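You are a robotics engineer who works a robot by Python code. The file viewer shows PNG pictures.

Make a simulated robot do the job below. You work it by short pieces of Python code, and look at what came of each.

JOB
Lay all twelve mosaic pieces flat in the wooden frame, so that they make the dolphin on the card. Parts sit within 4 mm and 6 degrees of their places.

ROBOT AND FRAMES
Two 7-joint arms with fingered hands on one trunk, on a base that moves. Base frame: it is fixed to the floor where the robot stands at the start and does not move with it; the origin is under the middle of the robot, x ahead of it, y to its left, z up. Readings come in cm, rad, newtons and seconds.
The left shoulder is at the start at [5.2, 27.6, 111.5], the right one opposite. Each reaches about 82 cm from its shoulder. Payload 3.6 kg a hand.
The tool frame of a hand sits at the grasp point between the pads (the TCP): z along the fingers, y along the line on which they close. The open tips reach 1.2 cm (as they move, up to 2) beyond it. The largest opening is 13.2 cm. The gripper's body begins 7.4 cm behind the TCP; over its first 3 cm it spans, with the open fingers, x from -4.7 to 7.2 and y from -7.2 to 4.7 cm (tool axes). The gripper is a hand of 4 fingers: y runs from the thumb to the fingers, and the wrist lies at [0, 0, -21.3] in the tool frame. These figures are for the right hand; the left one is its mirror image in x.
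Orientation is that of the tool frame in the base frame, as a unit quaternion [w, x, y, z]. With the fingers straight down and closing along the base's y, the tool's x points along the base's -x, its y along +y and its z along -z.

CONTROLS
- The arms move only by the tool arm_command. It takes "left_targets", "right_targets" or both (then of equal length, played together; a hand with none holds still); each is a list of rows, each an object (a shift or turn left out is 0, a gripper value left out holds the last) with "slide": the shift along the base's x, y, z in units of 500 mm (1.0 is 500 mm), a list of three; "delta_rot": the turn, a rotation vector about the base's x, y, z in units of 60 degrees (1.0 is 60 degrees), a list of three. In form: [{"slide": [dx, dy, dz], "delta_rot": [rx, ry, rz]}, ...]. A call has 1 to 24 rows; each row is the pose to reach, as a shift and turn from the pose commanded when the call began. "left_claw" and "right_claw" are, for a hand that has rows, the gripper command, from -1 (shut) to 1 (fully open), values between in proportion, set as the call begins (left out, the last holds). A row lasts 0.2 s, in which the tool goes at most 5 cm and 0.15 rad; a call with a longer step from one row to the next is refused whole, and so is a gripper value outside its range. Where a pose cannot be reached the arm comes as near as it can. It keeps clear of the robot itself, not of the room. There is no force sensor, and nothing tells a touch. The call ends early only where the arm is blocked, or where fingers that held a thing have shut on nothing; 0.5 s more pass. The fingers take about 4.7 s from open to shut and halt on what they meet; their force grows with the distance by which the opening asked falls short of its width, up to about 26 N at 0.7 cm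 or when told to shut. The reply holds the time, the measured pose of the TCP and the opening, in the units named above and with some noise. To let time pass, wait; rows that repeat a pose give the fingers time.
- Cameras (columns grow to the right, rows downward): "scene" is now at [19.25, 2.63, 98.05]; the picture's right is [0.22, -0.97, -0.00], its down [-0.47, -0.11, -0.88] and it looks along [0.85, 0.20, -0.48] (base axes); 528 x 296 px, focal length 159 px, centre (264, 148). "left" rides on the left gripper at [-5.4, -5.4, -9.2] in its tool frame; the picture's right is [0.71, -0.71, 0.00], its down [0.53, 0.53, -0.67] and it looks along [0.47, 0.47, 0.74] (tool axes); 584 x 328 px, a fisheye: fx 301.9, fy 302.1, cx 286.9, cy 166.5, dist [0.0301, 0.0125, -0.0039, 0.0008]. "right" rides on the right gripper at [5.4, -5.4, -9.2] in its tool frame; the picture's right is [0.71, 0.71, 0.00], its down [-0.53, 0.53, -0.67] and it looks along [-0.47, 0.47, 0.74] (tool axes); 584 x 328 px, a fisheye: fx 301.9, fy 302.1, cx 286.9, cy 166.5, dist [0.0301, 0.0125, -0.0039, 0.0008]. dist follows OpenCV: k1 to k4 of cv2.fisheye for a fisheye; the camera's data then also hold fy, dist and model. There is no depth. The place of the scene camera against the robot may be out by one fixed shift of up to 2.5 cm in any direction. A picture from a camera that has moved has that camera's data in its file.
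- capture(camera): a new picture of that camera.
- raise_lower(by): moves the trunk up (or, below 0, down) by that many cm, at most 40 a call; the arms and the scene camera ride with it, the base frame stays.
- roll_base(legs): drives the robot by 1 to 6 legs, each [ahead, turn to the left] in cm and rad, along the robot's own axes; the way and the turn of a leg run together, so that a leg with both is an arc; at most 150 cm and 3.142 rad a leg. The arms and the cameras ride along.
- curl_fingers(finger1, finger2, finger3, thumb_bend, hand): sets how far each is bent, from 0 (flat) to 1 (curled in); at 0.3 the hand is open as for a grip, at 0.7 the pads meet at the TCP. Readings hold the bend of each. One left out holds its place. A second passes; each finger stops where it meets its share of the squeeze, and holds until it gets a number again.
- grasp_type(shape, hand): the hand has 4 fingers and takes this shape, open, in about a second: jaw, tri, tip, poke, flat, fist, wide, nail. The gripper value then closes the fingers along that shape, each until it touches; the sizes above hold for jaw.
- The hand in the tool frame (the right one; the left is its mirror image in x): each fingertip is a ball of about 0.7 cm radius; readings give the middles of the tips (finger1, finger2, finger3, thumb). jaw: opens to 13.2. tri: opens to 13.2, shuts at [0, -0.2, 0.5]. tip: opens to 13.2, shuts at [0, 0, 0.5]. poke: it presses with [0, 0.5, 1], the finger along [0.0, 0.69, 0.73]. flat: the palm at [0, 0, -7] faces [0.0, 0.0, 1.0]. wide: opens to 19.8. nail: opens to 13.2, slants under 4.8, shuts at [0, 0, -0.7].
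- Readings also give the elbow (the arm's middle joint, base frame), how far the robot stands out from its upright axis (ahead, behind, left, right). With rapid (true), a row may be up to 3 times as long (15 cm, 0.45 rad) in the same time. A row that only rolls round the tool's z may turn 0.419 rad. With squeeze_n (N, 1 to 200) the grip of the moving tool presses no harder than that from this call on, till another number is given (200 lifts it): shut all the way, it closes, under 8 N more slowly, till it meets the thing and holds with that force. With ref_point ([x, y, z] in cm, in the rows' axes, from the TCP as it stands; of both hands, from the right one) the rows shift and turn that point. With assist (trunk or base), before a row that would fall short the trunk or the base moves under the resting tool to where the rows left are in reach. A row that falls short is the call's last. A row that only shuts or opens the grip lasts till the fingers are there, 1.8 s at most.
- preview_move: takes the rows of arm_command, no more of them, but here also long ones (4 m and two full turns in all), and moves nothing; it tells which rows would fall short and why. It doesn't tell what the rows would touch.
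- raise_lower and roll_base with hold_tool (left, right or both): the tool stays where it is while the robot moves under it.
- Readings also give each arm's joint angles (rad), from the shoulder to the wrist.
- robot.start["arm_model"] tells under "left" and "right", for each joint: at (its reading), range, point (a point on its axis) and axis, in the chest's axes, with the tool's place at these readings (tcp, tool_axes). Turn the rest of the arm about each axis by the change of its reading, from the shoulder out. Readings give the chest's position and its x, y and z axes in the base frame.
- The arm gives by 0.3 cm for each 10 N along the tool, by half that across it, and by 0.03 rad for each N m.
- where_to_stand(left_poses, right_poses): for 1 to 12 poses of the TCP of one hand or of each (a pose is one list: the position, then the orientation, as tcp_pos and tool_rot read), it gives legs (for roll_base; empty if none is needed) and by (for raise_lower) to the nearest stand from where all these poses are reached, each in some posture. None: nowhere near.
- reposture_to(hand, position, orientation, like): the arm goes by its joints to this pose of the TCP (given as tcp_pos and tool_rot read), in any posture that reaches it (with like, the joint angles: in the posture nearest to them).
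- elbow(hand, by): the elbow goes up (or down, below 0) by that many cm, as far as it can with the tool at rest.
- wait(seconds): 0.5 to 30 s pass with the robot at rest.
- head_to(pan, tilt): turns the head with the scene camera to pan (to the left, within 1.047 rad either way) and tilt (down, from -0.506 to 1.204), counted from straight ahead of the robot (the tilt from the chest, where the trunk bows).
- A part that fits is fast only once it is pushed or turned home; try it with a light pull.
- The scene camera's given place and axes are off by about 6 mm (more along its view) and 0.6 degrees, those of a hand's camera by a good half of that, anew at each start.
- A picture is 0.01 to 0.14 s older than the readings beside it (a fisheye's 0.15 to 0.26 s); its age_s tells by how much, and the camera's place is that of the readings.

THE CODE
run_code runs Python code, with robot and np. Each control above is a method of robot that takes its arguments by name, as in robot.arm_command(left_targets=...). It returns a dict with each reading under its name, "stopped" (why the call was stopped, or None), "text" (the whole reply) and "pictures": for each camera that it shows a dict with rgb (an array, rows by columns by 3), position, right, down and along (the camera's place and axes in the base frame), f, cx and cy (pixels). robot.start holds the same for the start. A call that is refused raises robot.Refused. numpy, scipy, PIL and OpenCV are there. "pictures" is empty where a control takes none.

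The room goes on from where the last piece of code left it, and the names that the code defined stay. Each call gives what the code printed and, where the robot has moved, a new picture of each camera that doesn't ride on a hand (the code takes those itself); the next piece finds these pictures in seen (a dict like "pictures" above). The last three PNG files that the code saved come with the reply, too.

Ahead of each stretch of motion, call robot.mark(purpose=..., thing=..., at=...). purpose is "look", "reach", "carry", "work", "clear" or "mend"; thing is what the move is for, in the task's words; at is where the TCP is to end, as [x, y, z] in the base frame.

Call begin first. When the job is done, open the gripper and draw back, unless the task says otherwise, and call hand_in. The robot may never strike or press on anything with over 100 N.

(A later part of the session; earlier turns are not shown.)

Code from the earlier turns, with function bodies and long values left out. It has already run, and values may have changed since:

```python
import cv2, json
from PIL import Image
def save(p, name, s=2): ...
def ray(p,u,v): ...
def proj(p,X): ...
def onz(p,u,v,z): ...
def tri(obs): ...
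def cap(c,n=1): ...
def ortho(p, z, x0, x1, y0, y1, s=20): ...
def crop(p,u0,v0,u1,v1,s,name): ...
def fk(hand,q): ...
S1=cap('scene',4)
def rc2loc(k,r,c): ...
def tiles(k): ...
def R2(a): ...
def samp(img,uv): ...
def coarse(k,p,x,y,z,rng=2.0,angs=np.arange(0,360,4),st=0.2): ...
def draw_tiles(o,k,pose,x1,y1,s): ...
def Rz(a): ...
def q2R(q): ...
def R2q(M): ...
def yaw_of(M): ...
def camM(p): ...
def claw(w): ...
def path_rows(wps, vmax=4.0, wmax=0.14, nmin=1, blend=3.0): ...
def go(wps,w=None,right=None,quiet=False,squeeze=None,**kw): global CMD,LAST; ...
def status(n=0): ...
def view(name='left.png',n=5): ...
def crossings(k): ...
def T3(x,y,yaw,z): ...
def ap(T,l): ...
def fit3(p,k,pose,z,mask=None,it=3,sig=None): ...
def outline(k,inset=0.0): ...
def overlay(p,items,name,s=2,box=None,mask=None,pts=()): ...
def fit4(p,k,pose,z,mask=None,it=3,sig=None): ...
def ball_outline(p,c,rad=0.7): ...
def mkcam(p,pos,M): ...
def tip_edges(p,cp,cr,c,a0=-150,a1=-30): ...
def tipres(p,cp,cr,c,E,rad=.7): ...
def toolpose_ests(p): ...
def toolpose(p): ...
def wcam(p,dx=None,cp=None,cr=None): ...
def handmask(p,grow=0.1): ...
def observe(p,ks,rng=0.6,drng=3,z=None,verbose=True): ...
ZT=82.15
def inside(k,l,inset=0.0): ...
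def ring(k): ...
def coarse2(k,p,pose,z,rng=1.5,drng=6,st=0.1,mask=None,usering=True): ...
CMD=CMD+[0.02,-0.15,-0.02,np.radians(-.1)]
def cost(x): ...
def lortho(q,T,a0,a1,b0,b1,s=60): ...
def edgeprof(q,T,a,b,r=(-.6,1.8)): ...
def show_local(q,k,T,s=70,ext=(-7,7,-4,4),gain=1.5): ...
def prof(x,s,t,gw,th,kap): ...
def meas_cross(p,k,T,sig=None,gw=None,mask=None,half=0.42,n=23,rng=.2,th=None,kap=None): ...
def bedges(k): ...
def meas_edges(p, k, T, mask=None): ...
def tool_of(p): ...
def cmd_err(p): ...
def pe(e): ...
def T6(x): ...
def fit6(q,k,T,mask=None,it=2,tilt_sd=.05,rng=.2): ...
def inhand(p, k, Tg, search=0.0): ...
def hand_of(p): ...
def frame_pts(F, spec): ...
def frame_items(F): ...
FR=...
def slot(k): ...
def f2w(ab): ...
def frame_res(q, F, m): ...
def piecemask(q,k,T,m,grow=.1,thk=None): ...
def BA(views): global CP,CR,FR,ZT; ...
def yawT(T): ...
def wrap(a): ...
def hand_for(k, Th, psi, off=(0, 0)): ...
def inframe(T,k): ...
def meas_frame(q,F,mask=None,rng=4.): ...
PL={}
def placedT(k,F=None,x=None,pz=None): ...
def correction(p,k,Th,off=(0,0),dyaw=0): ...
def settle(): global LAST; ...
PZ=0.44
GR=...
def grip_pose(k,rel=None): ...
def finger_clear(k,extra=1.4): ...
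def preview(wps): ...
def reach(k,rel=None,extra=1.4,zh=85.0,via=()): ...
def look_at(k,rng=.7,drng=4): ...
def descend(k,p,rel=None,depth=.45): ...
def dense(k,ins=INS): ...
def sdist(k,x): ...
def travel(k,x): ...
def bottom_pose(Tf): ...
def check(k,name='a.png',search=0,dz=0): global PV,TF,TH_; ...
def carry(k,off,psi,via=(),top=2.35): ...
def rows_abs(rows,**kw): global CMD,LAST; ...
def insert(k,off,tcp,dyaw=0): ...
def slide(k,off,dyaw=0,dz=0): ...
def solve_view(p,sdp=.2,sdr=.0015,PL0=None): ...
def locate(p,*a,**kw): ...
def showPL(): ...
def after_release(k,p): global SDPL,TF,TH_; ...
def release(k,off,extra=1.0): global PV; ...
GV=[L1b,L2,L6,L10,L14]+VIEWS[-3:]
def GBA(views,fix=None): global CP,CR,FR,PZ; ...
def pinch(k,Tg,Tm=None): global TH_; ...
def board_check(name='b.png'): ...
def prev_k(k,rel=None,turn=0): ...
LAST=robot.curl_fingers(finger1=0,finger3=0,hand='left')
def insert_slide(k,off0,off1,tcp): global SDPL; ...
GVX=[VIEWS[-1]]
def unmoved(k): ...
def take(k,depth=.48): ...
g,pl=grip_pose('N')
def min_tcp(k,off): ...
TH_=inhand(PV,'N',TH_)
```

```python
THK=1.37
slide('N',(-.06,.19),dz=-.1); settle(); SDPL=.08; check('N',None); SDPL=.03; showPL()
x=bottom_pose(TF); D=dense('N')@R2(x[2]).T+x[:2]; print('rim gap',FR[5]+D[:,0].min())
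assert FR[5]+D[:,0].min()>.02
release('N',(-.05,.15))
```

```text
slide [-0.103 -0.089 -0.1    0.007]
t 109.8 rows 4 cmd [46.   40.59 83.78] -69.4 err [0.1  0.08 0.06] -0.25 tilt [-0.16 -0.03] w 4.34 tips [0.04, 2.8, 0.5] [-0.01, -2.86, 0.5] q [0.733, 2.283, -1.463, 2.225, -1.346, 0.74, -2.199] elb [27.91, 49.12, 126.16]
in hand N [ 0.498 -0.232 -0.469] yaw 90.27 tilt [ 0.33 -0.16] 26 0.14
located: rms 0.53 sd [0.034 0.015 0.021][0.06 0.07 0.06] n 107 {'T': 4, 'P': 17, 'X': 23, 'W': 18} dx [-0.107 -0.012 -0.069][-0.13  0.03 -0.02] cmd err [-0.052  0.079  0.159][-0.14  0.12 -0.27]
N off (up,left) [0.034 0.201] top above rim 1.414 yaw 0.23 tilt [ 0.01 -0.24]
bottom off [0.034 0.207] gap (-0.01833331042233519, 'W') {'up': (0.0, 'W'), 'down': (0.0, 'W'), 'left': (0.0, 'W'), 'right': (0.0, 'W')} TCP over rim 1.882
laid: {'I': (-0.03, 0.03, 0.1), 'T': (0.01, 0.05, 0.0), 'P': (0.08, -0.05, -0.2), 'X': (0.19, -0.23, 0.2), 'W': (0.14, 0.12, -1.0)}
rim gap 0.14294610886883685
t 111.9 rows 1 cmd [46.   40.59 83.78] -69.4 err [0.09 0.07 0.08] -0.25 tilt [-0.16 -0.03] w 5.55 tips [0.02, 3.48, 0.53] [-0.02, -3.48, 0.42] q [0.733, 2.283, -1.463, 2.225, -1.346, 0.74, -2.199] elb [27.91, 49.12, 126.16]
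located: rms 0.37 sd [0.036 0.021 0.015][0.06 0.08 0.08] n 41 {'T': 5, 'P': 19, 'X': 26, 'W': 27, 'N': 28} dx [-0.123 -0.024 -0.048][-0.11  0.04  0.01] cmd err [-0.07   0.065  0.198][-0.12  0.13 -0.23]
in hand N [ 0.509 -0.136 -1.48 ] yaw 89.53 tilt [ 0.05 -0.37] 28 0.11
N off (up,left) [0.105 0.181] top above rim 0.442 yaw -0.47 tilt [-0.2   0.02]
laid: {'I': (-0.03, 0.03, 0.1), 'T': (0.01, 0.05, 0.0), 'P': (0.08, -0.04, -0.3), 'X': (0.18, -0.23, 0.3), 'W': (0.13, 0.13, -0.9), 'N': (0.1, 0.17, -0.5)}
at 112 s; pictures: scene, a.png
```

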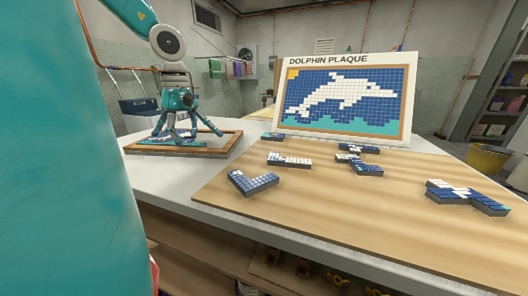

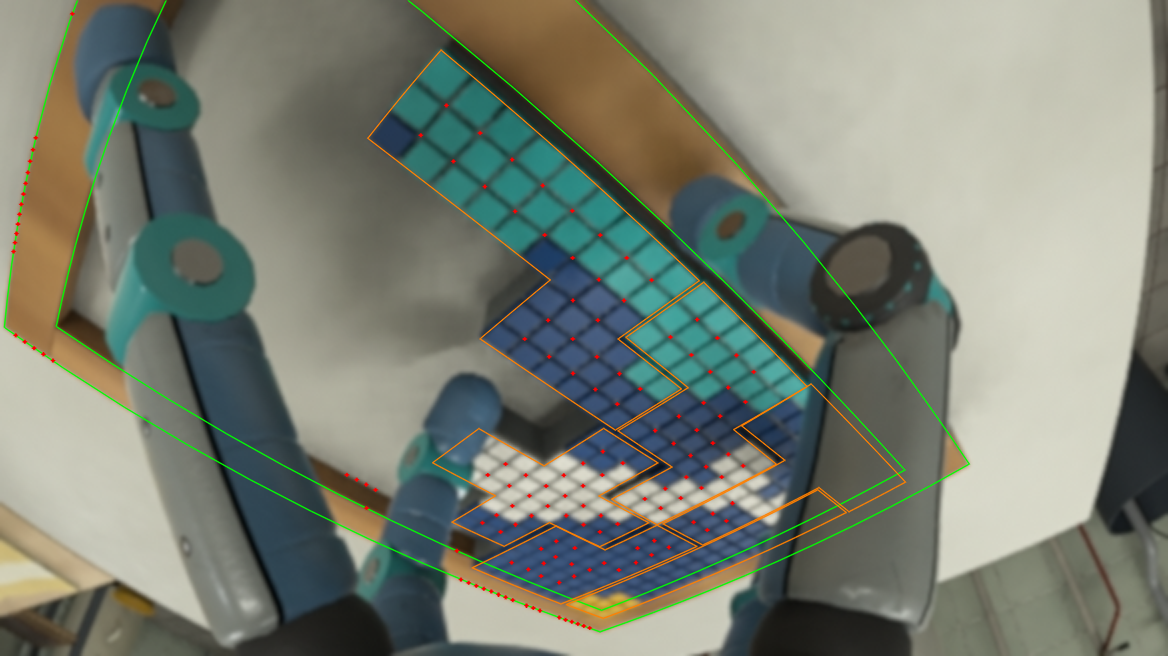

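```python
GVX.append(PV)
GR['F']=((3,5),3,0); prev_k('F'); assert unmoved('F')
def esteady(psi): 
    a=(1-np.cos(psi-np.radians(20))); return np.array([-.05-.08*min(a,1),.065,.18,0,0,0])
def correction(p,k,Th,off=(0,0),dyaw=0,trust=None):
    trust=TRUST if trust is None else trust
    H=hand_of(p); h=hand_for(k,Th@T3(0,0,-dyaw,0),yawT(H),off); de=(1-trust)*(cmd_err(p)-esteady(CMD[3]))
    return np.array([h[0]-H[0,3]+de[0],h[1]-H[1,3]+de[1],de[2],h[2]-yawT(H)+.5*de[5]])
TRUST=1
pv=reach('F'); assert len(pv['obs']['F'])>18 and abs(pv['T'][2,3]-ZT)<.3
take('F',.48)
ECMD=esteady(np.radians(20))
carry('F',(.16,-.45),np.radians(20)); showPL(); min_tcp('F',(0,0)); print(travel('F',np.array([*slot('F')+[.16,-.45],0])))
```

```text
F None 27 20 every row is in reach

F same as before: 0.99
t 116.5 rows 17 cmd [ 49.5  -14.44  85.  ] 26.6 err [ 0.    0.13 -0.03] -0.07 tilt [-0.2  -0.16] w 8.48 tips [0.06, 4.9, 0.56] [-0.09, -4.86, 0.52] q [1.342, 0.581, -1.136, 1.482, -1.747, 1.614, 0.557] elb [49.63, 14.37, 105.8]
F was [ 49.711 -14.871   0.464] coarse [ 49.81 -14.97   0.46] 0.09 fine [ 49.792 -14.974  82.193] 0.468 28 0.12
t 118.2 rows 5 cmd [ 49.62 -14.64  82.52] 27.0 err [-0.02  0.13  0.13] -0.01 tilt [-0.42 -0.22] w 8.48 tips [0.06, 4.9, 0.56] [-0.09, -4.86, 0.52] q [1.312, 0.564, -1.159, 1.456, -1.777, 1.576, 0.552] elb [49.11, 14.43, 104.67]
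in hand F [ 0.017 -0.564 -0.591] yaw -0.2 tilt [-0.57 -0.06] 28 0.18
t 119.6 rows 2 cmd [ 49.67 -14.7   82.41] 27.0 err [-0.01  0.1   0.16] -0.01 tilt [-0.39 -0.33] w 6.85 tips [0.0, 4.12, 0.48] [-0.02, -4.05, 0.54] q [1.312, 0.562, -1.161, 1.452, -1.778, 1.573, 0.548] elb [49.11, 14.43, 104.67]
in hand F [-0.028 -0.5   -0.418] yaw -0.28 tilt [-0.6  -0.09] 24 0.19
expected [ 0.   -0.48 -0.48] w 6.62 [[-8.79, 0.0, -0.31], [-0.03, 3.91, 0.5], [8.77, -0.04, -0.29], [-0.02, -4.01, 0.47]]
t 124.2 rows 18 cmd [49.56 41.75 84.64] 20.7 err [-0.29  0.15  0.39] -0.16 tilt [ 0.02 -0.11] w 6.63 tips [-0.03, 3.91, 0.5] [-0.02, -4.01, 0.47] q [0.668, 2.244, -1.363, 2.094, -1.225, 0.787, -0.738] elb [29.32, 49.2, 126.13]
in hand F [-0.037 -0.495 -0.427] yaw -0.03 tilt [-0.24  0.05] 24 0.18
located: rms 0.65 sd [0.012 0.014 0.007][0.05 0.09 0.04] n 130 {'T': 12, 'X': 15, 'W': 15, 'N': 3} dx [ 0.036  0.023 -0.094][0.03 0.13 0.02] cmd err [-0.273  0.141  0.285][-0.04  0.12 -0.09]
F off (up,left) [-0.047 -0.298] top above rim 2.447 yaw 0.16 tilt [-0.12  0.05]
bottom off [-0.044 -0.299] gap (-0.11956581702419891, 'N') {'up': (0.0, 'N'), 'down': (0.0, 'N'), 'left': (0.0, 'N'), 'right': (0.0, 'N')} TCP over rim 2.873
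laid: {'I': (-0.03, 0.03, 0.1), 'T': (0.02, 0.1, -0.0), 'P': (0.08, -0.04, -0.3), 'X': (0.2, -0.22, 0.4), 'W': (0.16, 0.15, -0.8), 'N': (0.13, 0.18, -0.5)}
lowest TCP over rim, by finger [0.52, 1.94, 1.3, 0.53]
{'up': (0.16, 'X'), 'down': (0.1, 'N'), 'left': (0.31, 'X'), 'right': (0.59, '-')}
at 125 s; pictures: scene, left.png, a.png
```

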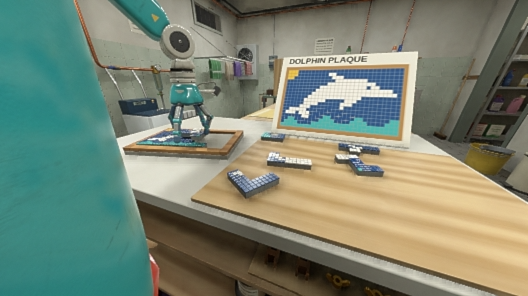

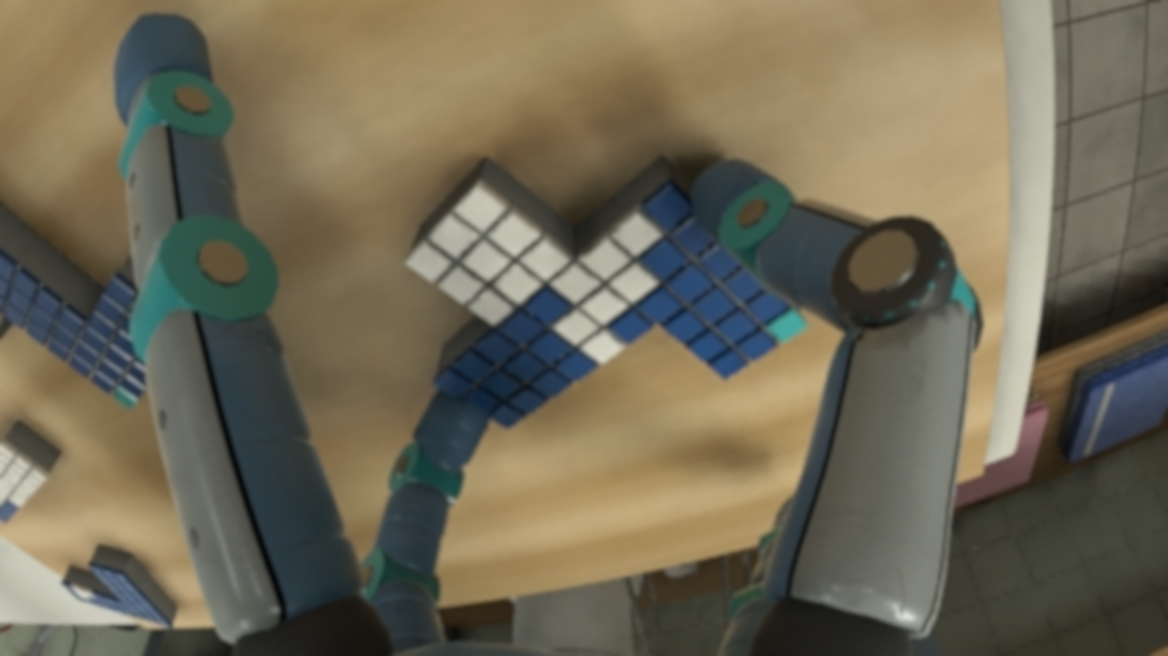

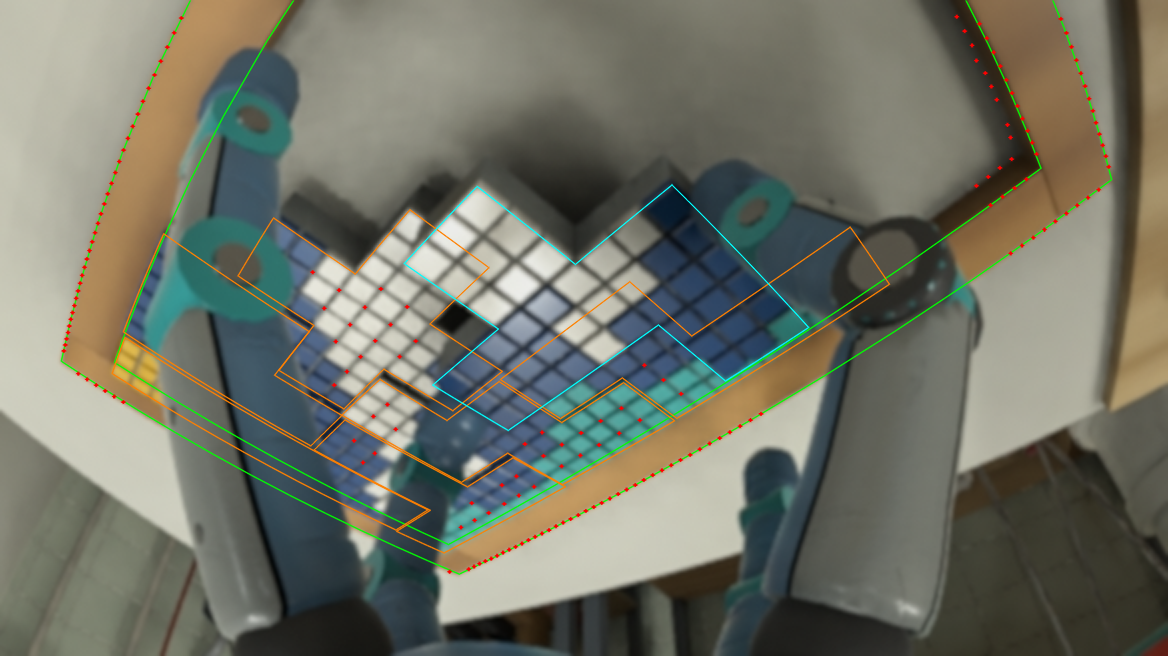

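```python
PV['fm']=meas_frame(wcam(PV),FR,PV['mask'],3); PV['fm']=PV['fm'][(PV['fm'][:,2]==1)|((PV['fm'][:,0]==1)&(PV['fm'][:,1]==-1))]
GVX.append(PV); GBA(GV[3:]+GVX,.06); TH_=inhand(PV,'F',TH_); locate(PV,'F',TH_,None); showPL()
def lower(k,off,tcp,trust,prof_=((.7,.2),(1,.6),(1,.9),(1,1)),name='a.png',dyaw=0):
    c=correction(PV,k,TH_,off,dyaw,trust); dz=np.array([0,0,FR[3]+tcp-hand_of(PV)[2,3],0]); print('corr',np.round(c+dz,3))
    rows_abs([CMD+c*a+dz*b for a,b in prof_]); settle(); check(k,name)
lower('F',(.18,-.42),2.42,.3); showPL()
```

```text
GBA [-5.6705 -5.8623 -8.9745  0.0068 -0.0108  0.0044  0.4331  0.7526 49.9227 43.6709  0.3556 82.1028  0.916   7.2495 12.0608  1.9725] 
 sd [0.0341 0.0332 0.055  0.0006 0.0013 0.0014 0.0201 0.02   0.0353 0.0383 0.0019 0.0637 0.0054 0.0122 0.0164 0.0061] rms 0.38452305786735286
in hand F [-0.029 -0.495 -0.419] yaw -0.02 tilt [-0.24  0.06] 24 0.18
located: rms 0.6 sd [0.01  0.013 0.006][0.04 0.07 0.04] n 130 {'T': 12, 'X': 15, 'W': 15, 'N': 3} dx [ 0.04  -0.028 -0.072][0.02 0.08 0.06] cmd err [-0.268  0.091  0.308][-0.06  0.07 -0.05]
laid: {'I': (-0.03, 0.03, 0.1), 'T': (0.01, 0.09, -0.1), 'P': (0.08, -0.04, -0.3), 'X': (0.19, -0.23, 0.4), 'W': (0.15, 0.13, -0.8), 'N': (0.12, 0.17, -0.5)}
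corr [ 0.099 -0.003 -0.34  -0.004]
t 125.5 rows 4 cmd [49.66 41.75 84.3 ] 20.4 err [-0.07 -0.03  0.1 ] 0.08 tilt [ 0.02 -0.11] w 6.63 tips [-0.03, 3.91, 0.5] [-0.02, -4.01, 0.47] q [0.663, 2.227, -1.363, 2.084, -1.234, 0.782, -0.73] elb [29.96, 48.97, 125.59]
in hand F [-0.029 -0.495 -0.42 ] yaw 0.01 tilt [-0.17  0.07] 24 0.19
located: rms 0.77 sd [0.009 0.012 0.006][0.04 0.06 0.04] n 132 {'T': 11, 'X': 15, 'W': 16, 'N': 6} dx [ 0.    -0.019 -0.02 ][0.02 0.04 0.03] cmd err [-0.169  0.081  0.185][-0.04  0.1   0.2 ]
F off (up,left) [ 0.128 -0.393] top above rim 1.967 yaw 0.25 tilt [-0.06  0.07]
bottom off [ 0.13  -0.394] gap (0.05250050248491093, 'N') {'up': (0.2, 'X'), 'down': (0.06, 'N'), 'left': (0.24, 'X'), 'right': (0.59, '-')} TCP over rim 2.387
laid: {'I': (-0.03, 0.03, 0.1), 'T': (0.01, 0.08, -0.1), 'P': (0.08, -0.04, -0.3), 'X': (0.2, -0.23, 0.5), 'W': (0.15, 0.12, -0.7), 'N': (0.13, 0.16, -0.5)}
at 126 s; pictures: scene, a.png
```

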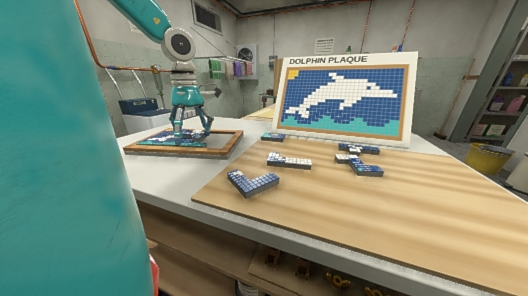

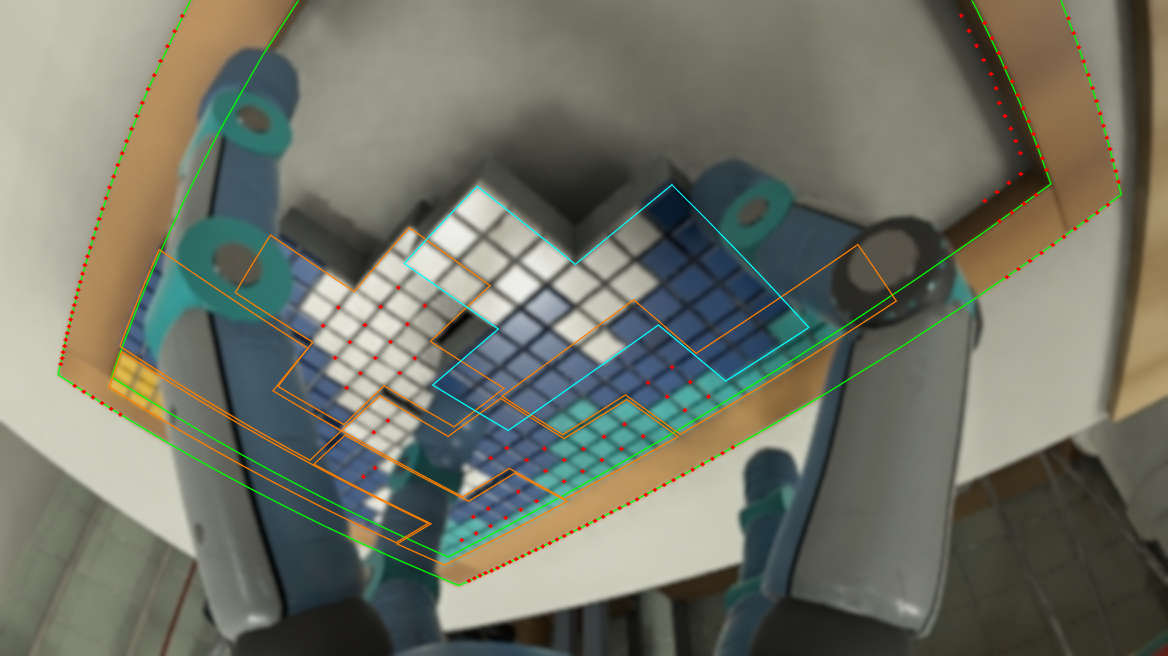

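```python
fm=PV['fm']; rs_=frame_res(wcam(PV),FR,fm)
print({tuple(int(v) for v in key):(int((fm[:,:4]==key).all(1).sum()),round(float(np.median(rs_[(fm[:,:4]==key).all(1)])),2)) for key in np.unique(fm[:,:4],axis=0)})
THK=1.35; TRUST=.8
insert_slide('F',(.185,-.4),(0.0,.12),1.88); TRUST=1
```

```text
{(0, -1, 0, 0): (4, 0.02), (0, -1, 0, 1): (4, 0.0), (0, -1, 1, 0): (45, 0.0), (0, 1, 1, 0): (36, -0.0), (1, -1, 0, 0): (12, -0.44), (1, -1, 0, 1): (11, 0.88), (1, -1, 1, 0): (14, 0.0), (1, 1, 1, 0): (6, 0.05)}
corr [ 0.029  0.016 -0.506 -0.004] [-0.325  0.439  0.001 -0.004]
t 127.9 rows 8 cmd [49.34 42.19 83.8 ] 20.2 err [-0.08  0.05  0.04] -0.04 tilt [-0.09 -0.13] w 6.62 tips [-0.03, 3.91, 0.5] [-0.02, -4.01, 0.47] q [0.653, 2.224, -1.377, 2.08, -1.237, 0.763, -0.749] elb [29.83, 49.18, 125.37]
in hand F [-0.026 -0.516 -0.415] yaw -0.03 tilt [-0.08  0.08] 24 0.16
located: rms 0.71 sd [0.008 0.014 0.006][0.04 0.06 0.04] n 136 {'T': 13, 'X': 14, 'W': 17, 'N': 8} dx [ 0.089 -0.061 -0.024][ 0.05  0.02 -0.02] cmd err [-0.094  0.063  0.192][-0.03  0.12 -0.07]
F off (up,left) [0.038 0.07 ] top above rim 1.472 yaw -0.29 tilt [0.05 0.07]
bottom off [0.037 0.068] gap (-0.0013782277529408918, 'N') {'up': (0.0, 'N'), 'down': (0.0, 'N'), 'left': (0.0, 'N'), 'right': (0.0, 'N')} TCP over rim 1.887
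laid: {'I': (-0.03, 0.03, 0.1), 'T': (0.01, 0.08, -0.4), 'P': (0.08, -0.04, -0.3), 'X': (0.15, -0.04, -0.3), 'W': (0.16, 0.12, -0.6), 'N': (0.13, 0.15, -0.4)}
at 128 s; pictures: scene, a.png
```

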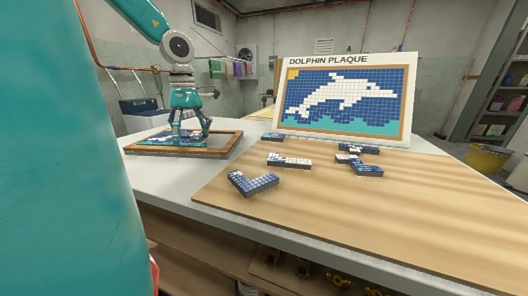

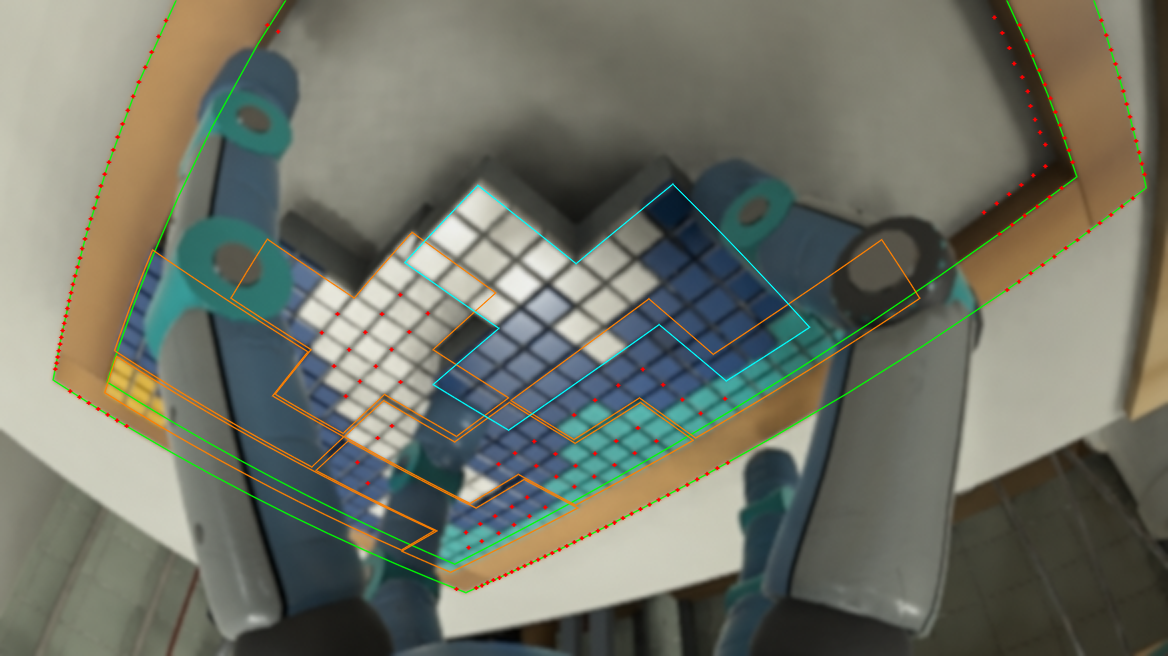

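```python
def flat_ok(): return abs(TF[2,3]-PZ)<.1 and np.abs(TF[:2,2]).max()<.025
release('F',(.05,.05)); overlay(wcam(PV),[],'b.png',2); assert flat_ok()
prev_k('Z'); assert unmoved('Z')
pv=reach('Z'); assert len(pv['obs']['Z'])>16 and abs(pv['T'][2,3]-ZT)<.3
take('Z',.48)
ECMD=np.array([-.1,.07,.18,0,0,0])
carry('Z',(.45,-.4),np.radians(20)); showPL(); min_tcp('Z',(0,0))
```

```text
t 130.1 rows 1 cmd [49.34 42.19 83.8 ] 20.2 err [-0.09  0.06  0.07] -0.04 tilt [-0.09 -0.13] w 8.09 tips [-0.03, 4.67, 0.51] [0.0, -4.72, 0.53] q [0.653, 2.225, -1.379, 2.08, -1.236, 0.761, -0.75] elb [29.83, 49.18, 125.37]
located: rms 0.57 sd [0.009 0.014 0.008][0.05 0.07 0.05] n 111 {'T': 16, 'X': 23, 'W': 19, 'N': 21, 'F': 28} dx [ 0.075 -0.074 -0.022][ 0.04  0.05 -0.05] cmd err [-0.088  0.066  0.214][-0.03  0.13 -0.07]
in hand F [ 0.006 -0.518 -1.455] yaw -0.09 tilt [-0.26  0.06] 28 0.14
F off (up,left) [0.075 0.068] top above rim 0.455 yaw -0.34 tilt [-0.13  0.04]
laid: {'I': (-0.03, 0.03, 0.1), 'T': (0.02, 0.07, -0.4), 'P': (0.08, -0.04, -0.3), 'X': (0.15, -0.04, -0.3), 'W': (0.15, 0.11, -0.6), 'N': (0.13, 0.15, -0.4), 'F': (0.06, 0.08, -0.3)}
Z None 20 20 every row is in reach

Z same as before: 0.99
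t 134.1 rows 15 cmd [54.51 -1.   85.  ] 20.4 err [-0.13 -0.05  0.01] -0.3 tilt [-0.09 -0.13] w 3.7 tips [0.07, 2.5, 0.46] [0.02, -2.58, 0.61] q [1.168, 0.967, -1.04, 1.761, -1.716, 1.606, 0.312] elb [50.44, 27.49, 105.93]
Z was [54.505 -1.003  0.357] coarse [54.51 -1.2   0.37] 0.07 fine [54.43  -1.16  82.153] 0.357 19 0.1
t 136.0 rows 5 cmd [54.56 -1.15 82.56] 20.7 err [-0.15  0.05  0.03] -0.09 tilt [-0.02  0.11] w 3.7 tips [0.07, 2.5, 0.46] [0.02, -2.58, 0.61] q [1.133, 0.949, -1.063, 1.745, -1.754, 1.567, 0.311] elb [50.0, 27.42, 104.8]
in hand Z [ 0.026 -0.155 -0.512] yaw -0.28 tilt [-0.38 -0.03] 25 0.18
t 137.4 rows 2 cmd [54.64 -1.29 82.53] 20.7 err [-0.15  0.1   0.27] -0.09 tilt [-0.02  0.11] w 1.87 tips [-0.03, 1.89, 0.56] [-0.03, -1.61, 0.6] q [1.136, 0.946, -1.061, 1.738, -1.752, 1.569, 0.309] elb [50.32, 27.16, 104.87]
in hand Z [-0.049  0.028 -0.577] yaw -0.29 tilt [-0.45  0.02] 19 0.16
expected [ 0.   -0.   -0.48] w 2.18 [[-9.02, 0.01, -0.35], [-0.06, 1.61, 0.42], [8.89, 0.04, -0.34], [-0.06, -1.48, 0.31]]
t 140.9 rows 13 cmd [51.59 37.33 84.85] 20.7 err [-0.26  0.05  0.19] -0.05 tilt [-0.11 -0.02] w 2.18 tips [-0.06, 1.61, 0.42] [-0.06, -1.48, 0.31] q [0.565, 2.154, -1.134, 2.093, -1.272, 0.866, -0.567] elb [31.94, 48.7, 124.18]
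in hand Z [-0.053  0.044 -0.607] yaw -0.39 tilt [-0.57  1.94] 19 0.19
located: rms 0.28 sd [0.012 0.007 0.01 ][0.05 0.08 0.04] n 123 {'X': 6, 'W': 6, 'N': 10, 'F': 6} dx [ 0.074  0.026 -0.047][-0.02  0.05  0.  ] cmd err [-0.146  0.037  0.162][ 0.02  0.16 -0.07]
Z off (up,left) [ 0.38  -0.397] top above rim 2.301 yaw -0.17 tilt [-0.44  1.87]
bottom off [ 0.39  -0.441] gap (0.3847272417894371, 'N') {'up': (0.59, '-'), 'down': (0.39, 'N'), 'left': (0.59, '-'), 'right': (0.59, '-')} TCP over rim 2.908
laid: {'I': (-0.03, 0.03, 0.1), 'T': (0.02, 0.07, -0.4), 'P': (0.08, -0.04, -0.3), 'X': (0.14, -0.03, -0.2), 'W': (0.16, 0.12, -0.6), 'N': (0.14, 0.16, -0.5), 'F': (0.07, 0.09, -0.3)}
lowest TCP over rim, by finger [0.46, 1.83, 1.32, 0.37]
at 141 s; pictures: scene, b.png, left.png, a.png
```

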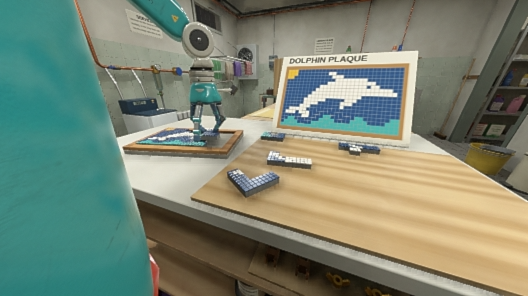

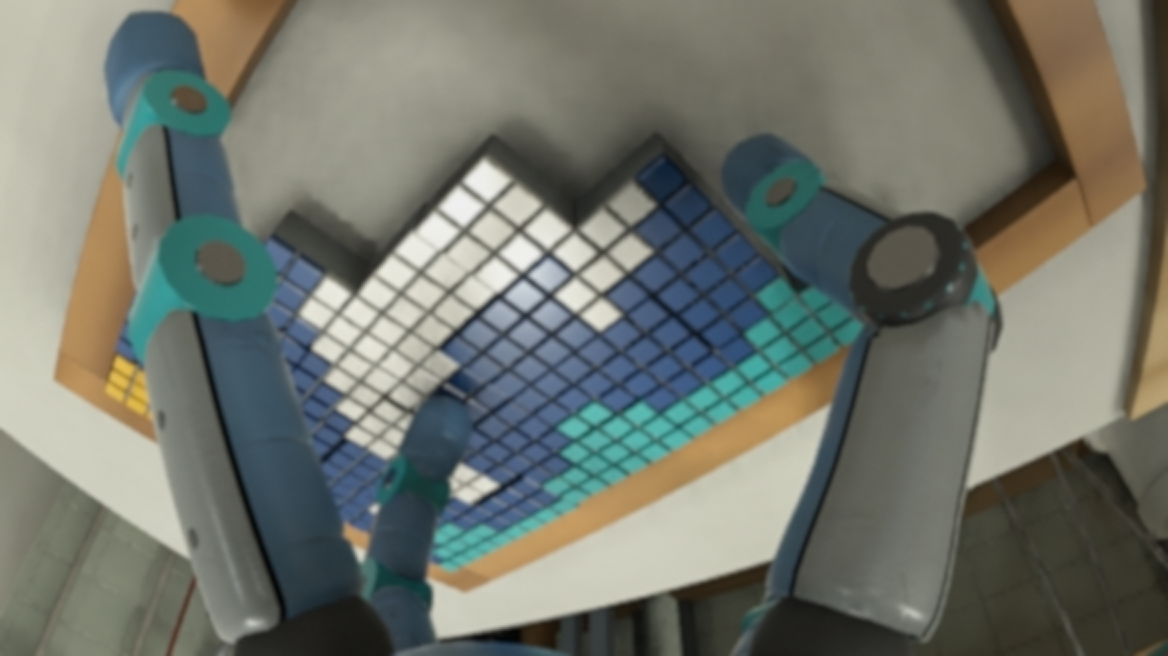

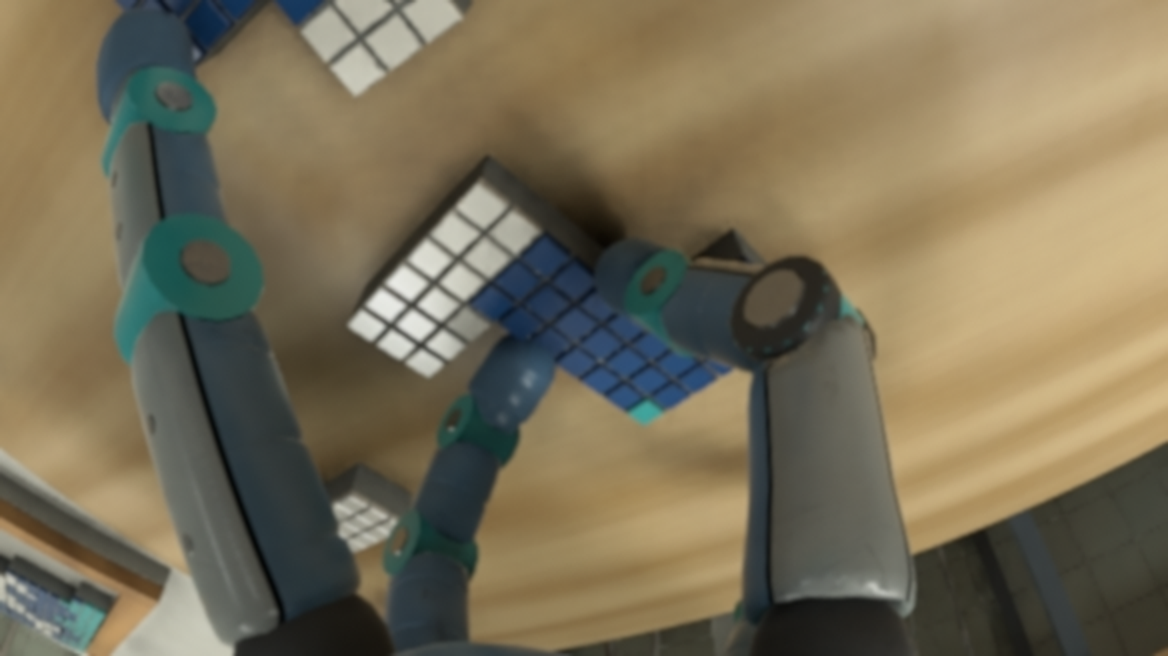

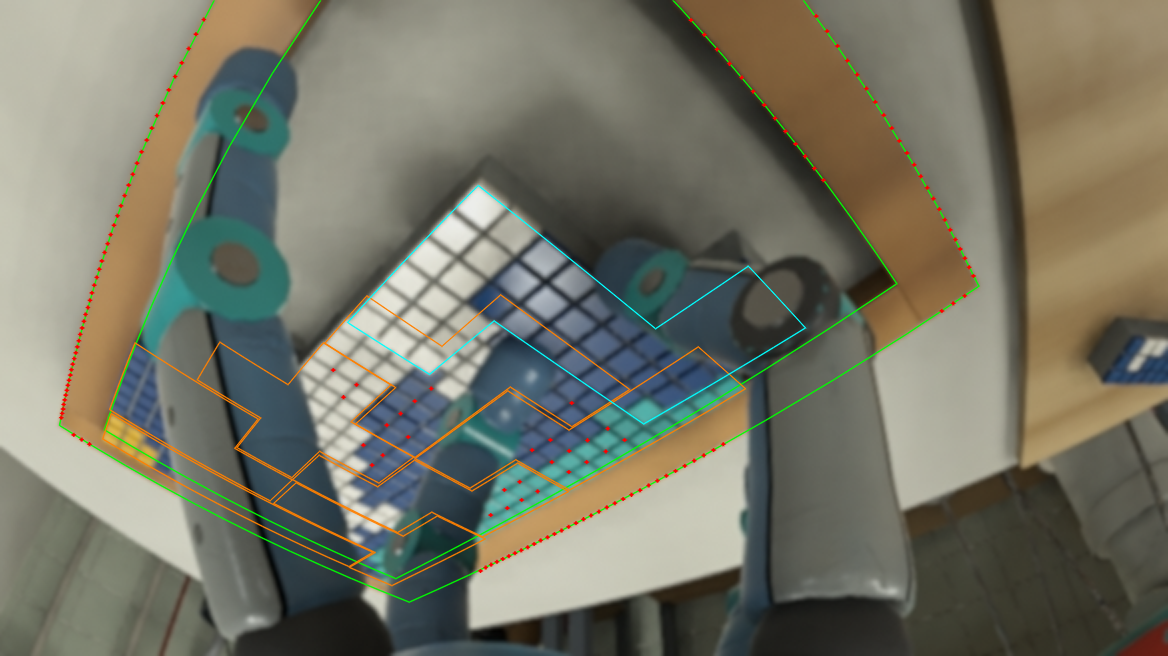

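```python
GVX.append(PV)
insert_slide('Z',(.35,-.3),(-.05,.13),1.92)
```

```text
corr [-0.092  0.119 -0.988  0.003] [-0.617  0.383 -0.     0.003]
t 143.3 rows 8 cmd [50.98 37.71 83.86] 20.8 err [-0.17 -0.04  0.1 ] -0.22 tilt [-0.02  0.11] w 2.18 tips [-0.06, 1.61, 0.42] [-0.06, -1.48, 0.31] q [0.546, 2.154, -1.157, 2.108, -1.295, 0.824, -0.56] elb [32.08, 48.41, 124.42]
in hand Z [-0.039  0.039 -0.604] yaw -0.74 tilt [-1.44  2.39] 19 0.16
located: rms 0.3 sd [0.011 0.007 0.009][0.05 0.07 0.04] n 120 {'W': 5, 'N': 14, 'F': 9} dx [0.038 0.006 0.008][-0.01  0.01 -0.03] cmd err [-0.182  0.044  0.185][ 0.    0.13 -0.25]
Z off (up,left) [-0.083  0.189] top above rim 1.34 yaw -0.53 tilt [-1.33  2.34]
bottom off [-0.052  0.134] gap (0.014346935888407922, 'N') {'up': (0.59, '-'), 'down': (0.02, 'N'), 'left': (0.06, 'F'), 'right': (0.59, '-')} TCP over rim 1.943
laid: {'I': (-0.03, 0.03, 0.1), 'T': (0.02, 0.07, -0.4), 'P': (0.08, -0.04, -0.3), 'X': (0.15, -0.03, -0.5), 'W': (0.16, 0.13, -0.7), 'N': (0.09, 0.16, -1.1), 'F': (0.06, 0.09, -0.6)}
at 144 s; pictures: scene, a.png
```

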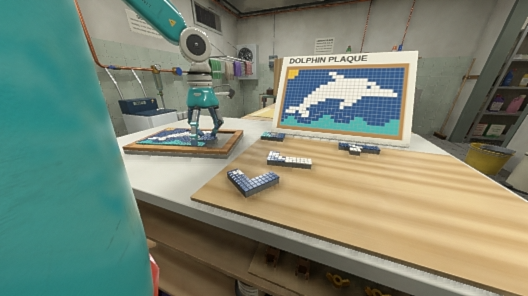

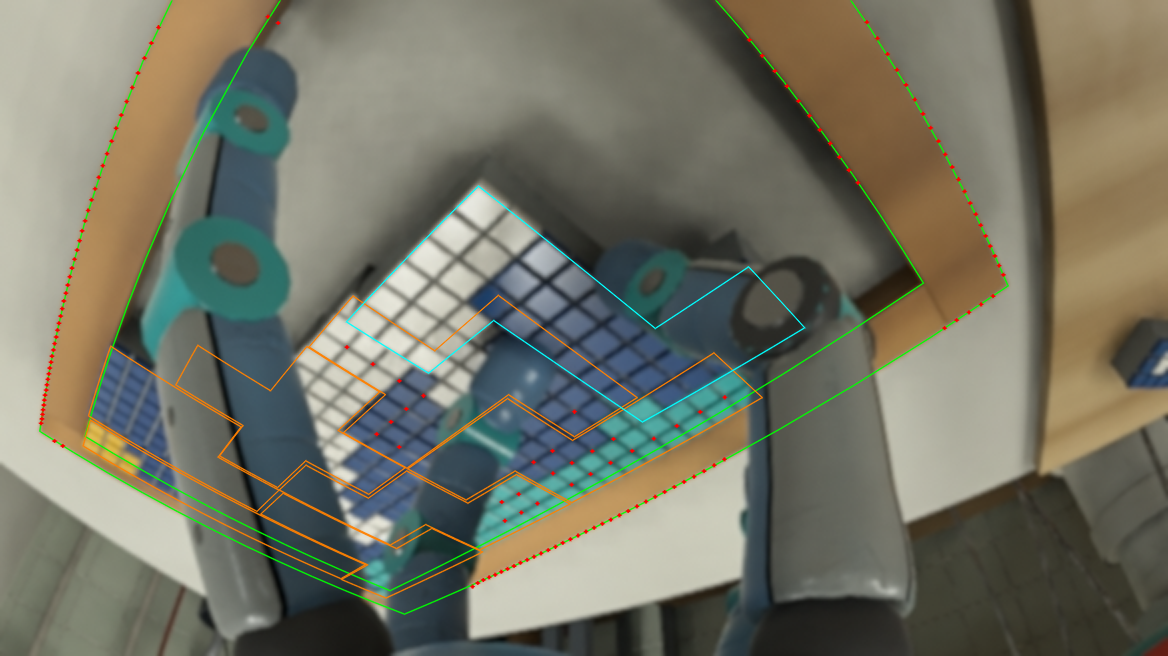

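```python
release('Z',(-.03,.1)); overlay(wcam(PV),[],'b.png',2); assert flat_ok(); GVX.append(PV)
prev_k('U'); assert unmoved('U')
pv=reach('U',extra=1.3)
```

```text
t 145.1 rows 1 cmd [50.98 37.71 83.86] 20.8 err [-0.21 -0.03  0.12] -0.22 tilt [-0.02  0.11] w 3.24 tips [-0.11, 2.32, 0.55] [0.06, -2.29, 0.45] q [0.546, 2.155, -1.157, 2.108, -1.293, 0.824, -0.56] elb [32.22, 48.64, 124.42]
located: rms 0.39 sd [0.01  0.007 0.01 ][0.04 0.08 0.04] n 99 {'X': 10, 'W': 9, 'N': 19, 'F': 16, 'Z': 23} dx [0.028 0.001 0.004][-0.01  0.05 -0.03] cmd err [-0.206  0.049  0.207][ 0.02  0.17 -0.24]
in hand Z [ 0.031 -0.029 -1.519] yaw -1.54 tilt [-0.52  0.7 ] 22 0.18
Z off (up,left) [-0.036  0.137] top above rim 0.446 yaw -1.31 tilt [-0.37  0.62]
laid: {'I': (-0.03, 0.03, 0.1), 'T': (0.02, 0.07, -0.4), 'P': (0.08, -0.04, -0.3), 'X': (0.14, 0.04, -0.7), 'W': (0.16, 0.12, -0.7), 'N': (0.09, 0.15, -1.2), 'F': (0.05, 0.16, -0.9), 'Z': (-0.04, 0.14, -1.2)}
U None -80 20 every row is in reach

U same as before: 0.57
Traceback (most recent call last):
  File "code60", line 3, in <module>
    prev_k('U'); assert unmoved('U')
                        ~~~~~~~^^^^^
AssertionError
at 146 s; pictures: scene, a.png, b.png
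```

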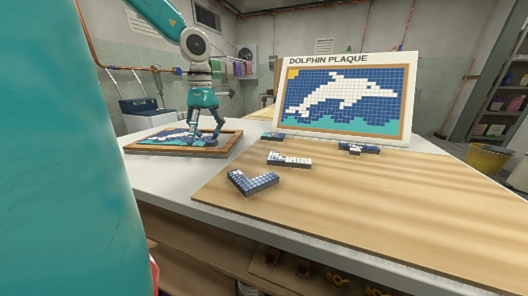

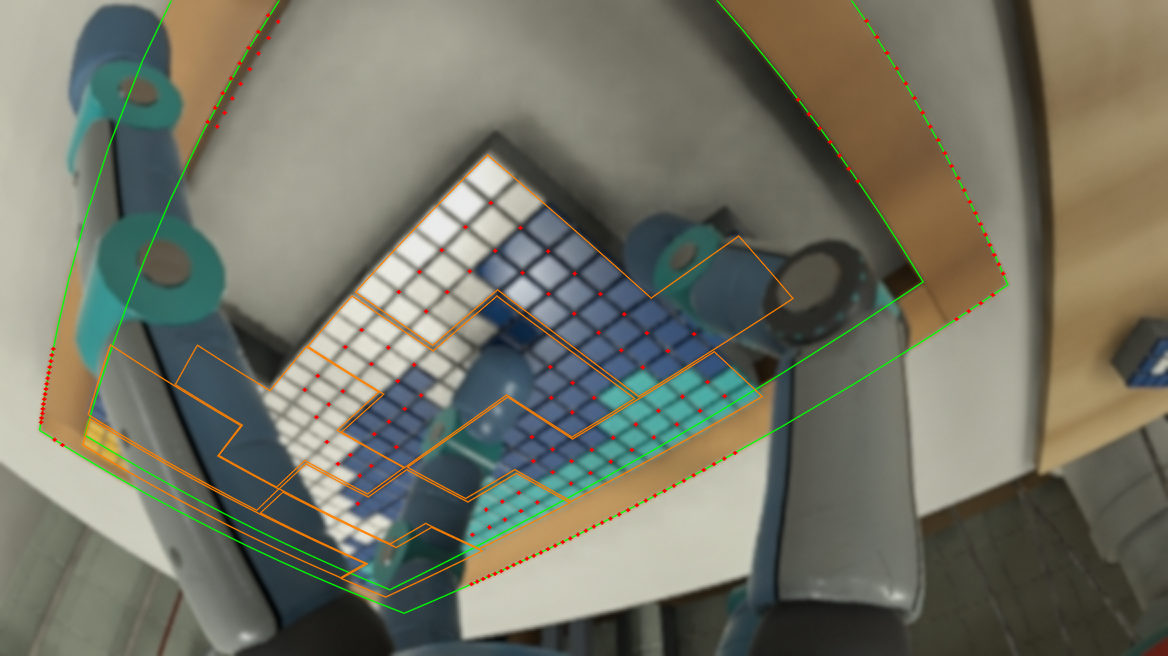

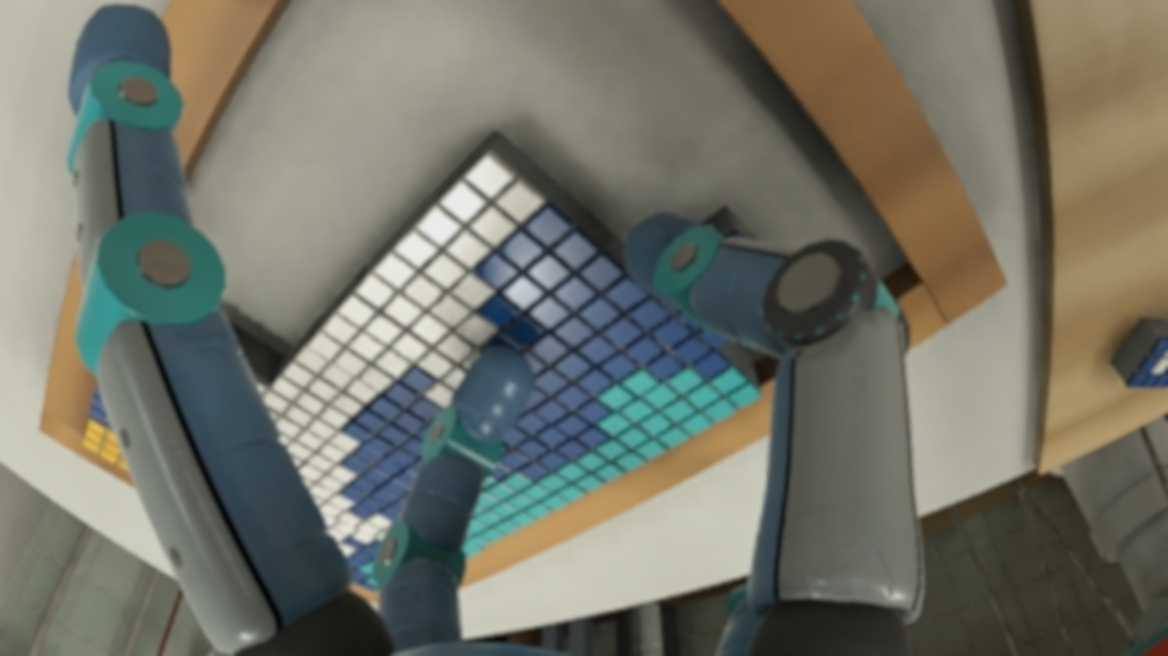

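```python
S4=cap('scene',4); Image.fromarray(np.concatenate([S1['rgb'][120:175,230:390],S4['rgb'][120:175,230:390]])).resize((160*7,110*7),Image.BICUBIC).save('b.png')
for yw in (0,-.6): print(travel('U',np.array([*slot('U')+[-.09,-.15],np.radians(yw)])))
```

```text
{'up': (0.0, 'rim'), 'down': (0.0, 'rim'), 'left': (0.0, 'rim'), 'right': (0.0, 'rim')}
{'up': (0.0, 'rim'), 'down': (0.0, 'rim'), 'left': (0.0, 'rim'), 'right': (0.0, 'rim')}
at 146 s; pictures: b.png
```

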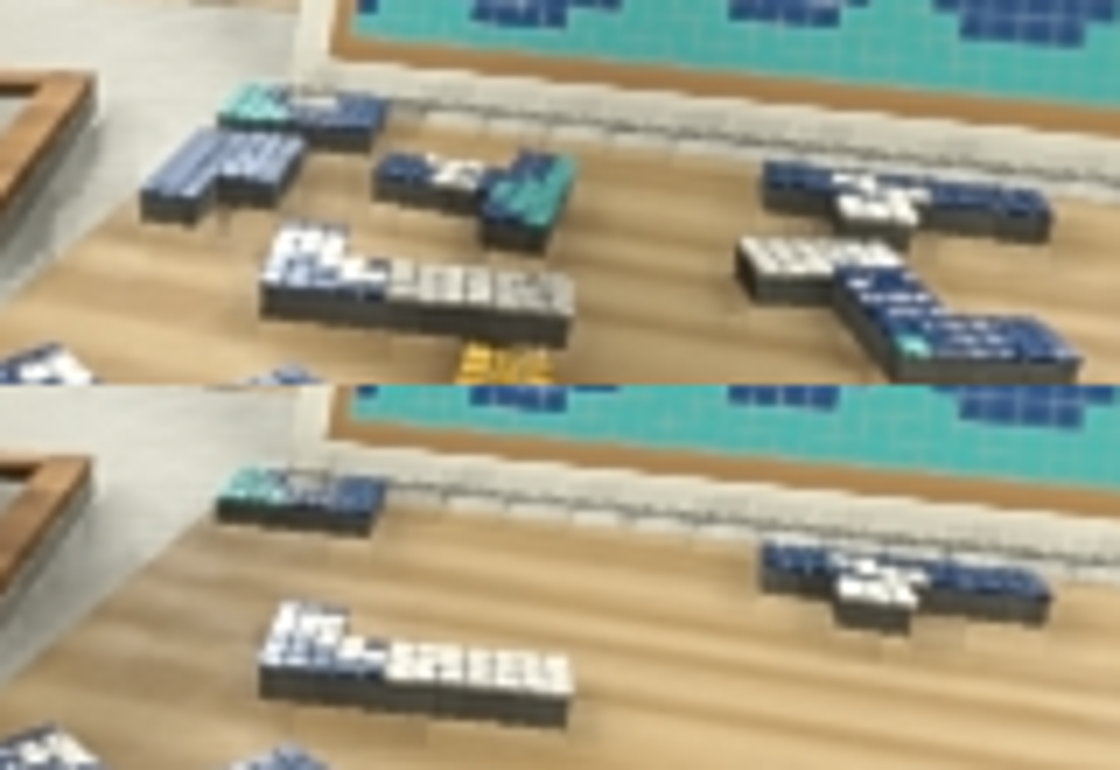

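```python
S1_=S1; S1=S4
pv=reach('U',extra=1.2)
```

```text
t 149.3 rows 16 cmd [61.85 21.96 85.  ] -80.0 err [ 0.12  0.14 -0.09] -0.05 tilt [-0.09  0.07] w 3.49 tips [-0.04, 2.28, 0.58] [0.02, -2.37, 0.45] q [0.866, 1.543, -0.953, 1.763, -1.538, 1.379, -1.998] elb [43.81, 43.47, 111.82]
U was [62.79  22.123  4.887] coarse [63.19 22.12  4.87] 0.08 fine [63.157 22.153 82.177] -1.403 24 0.21
at 150 s; pictures: scene, a.png
```

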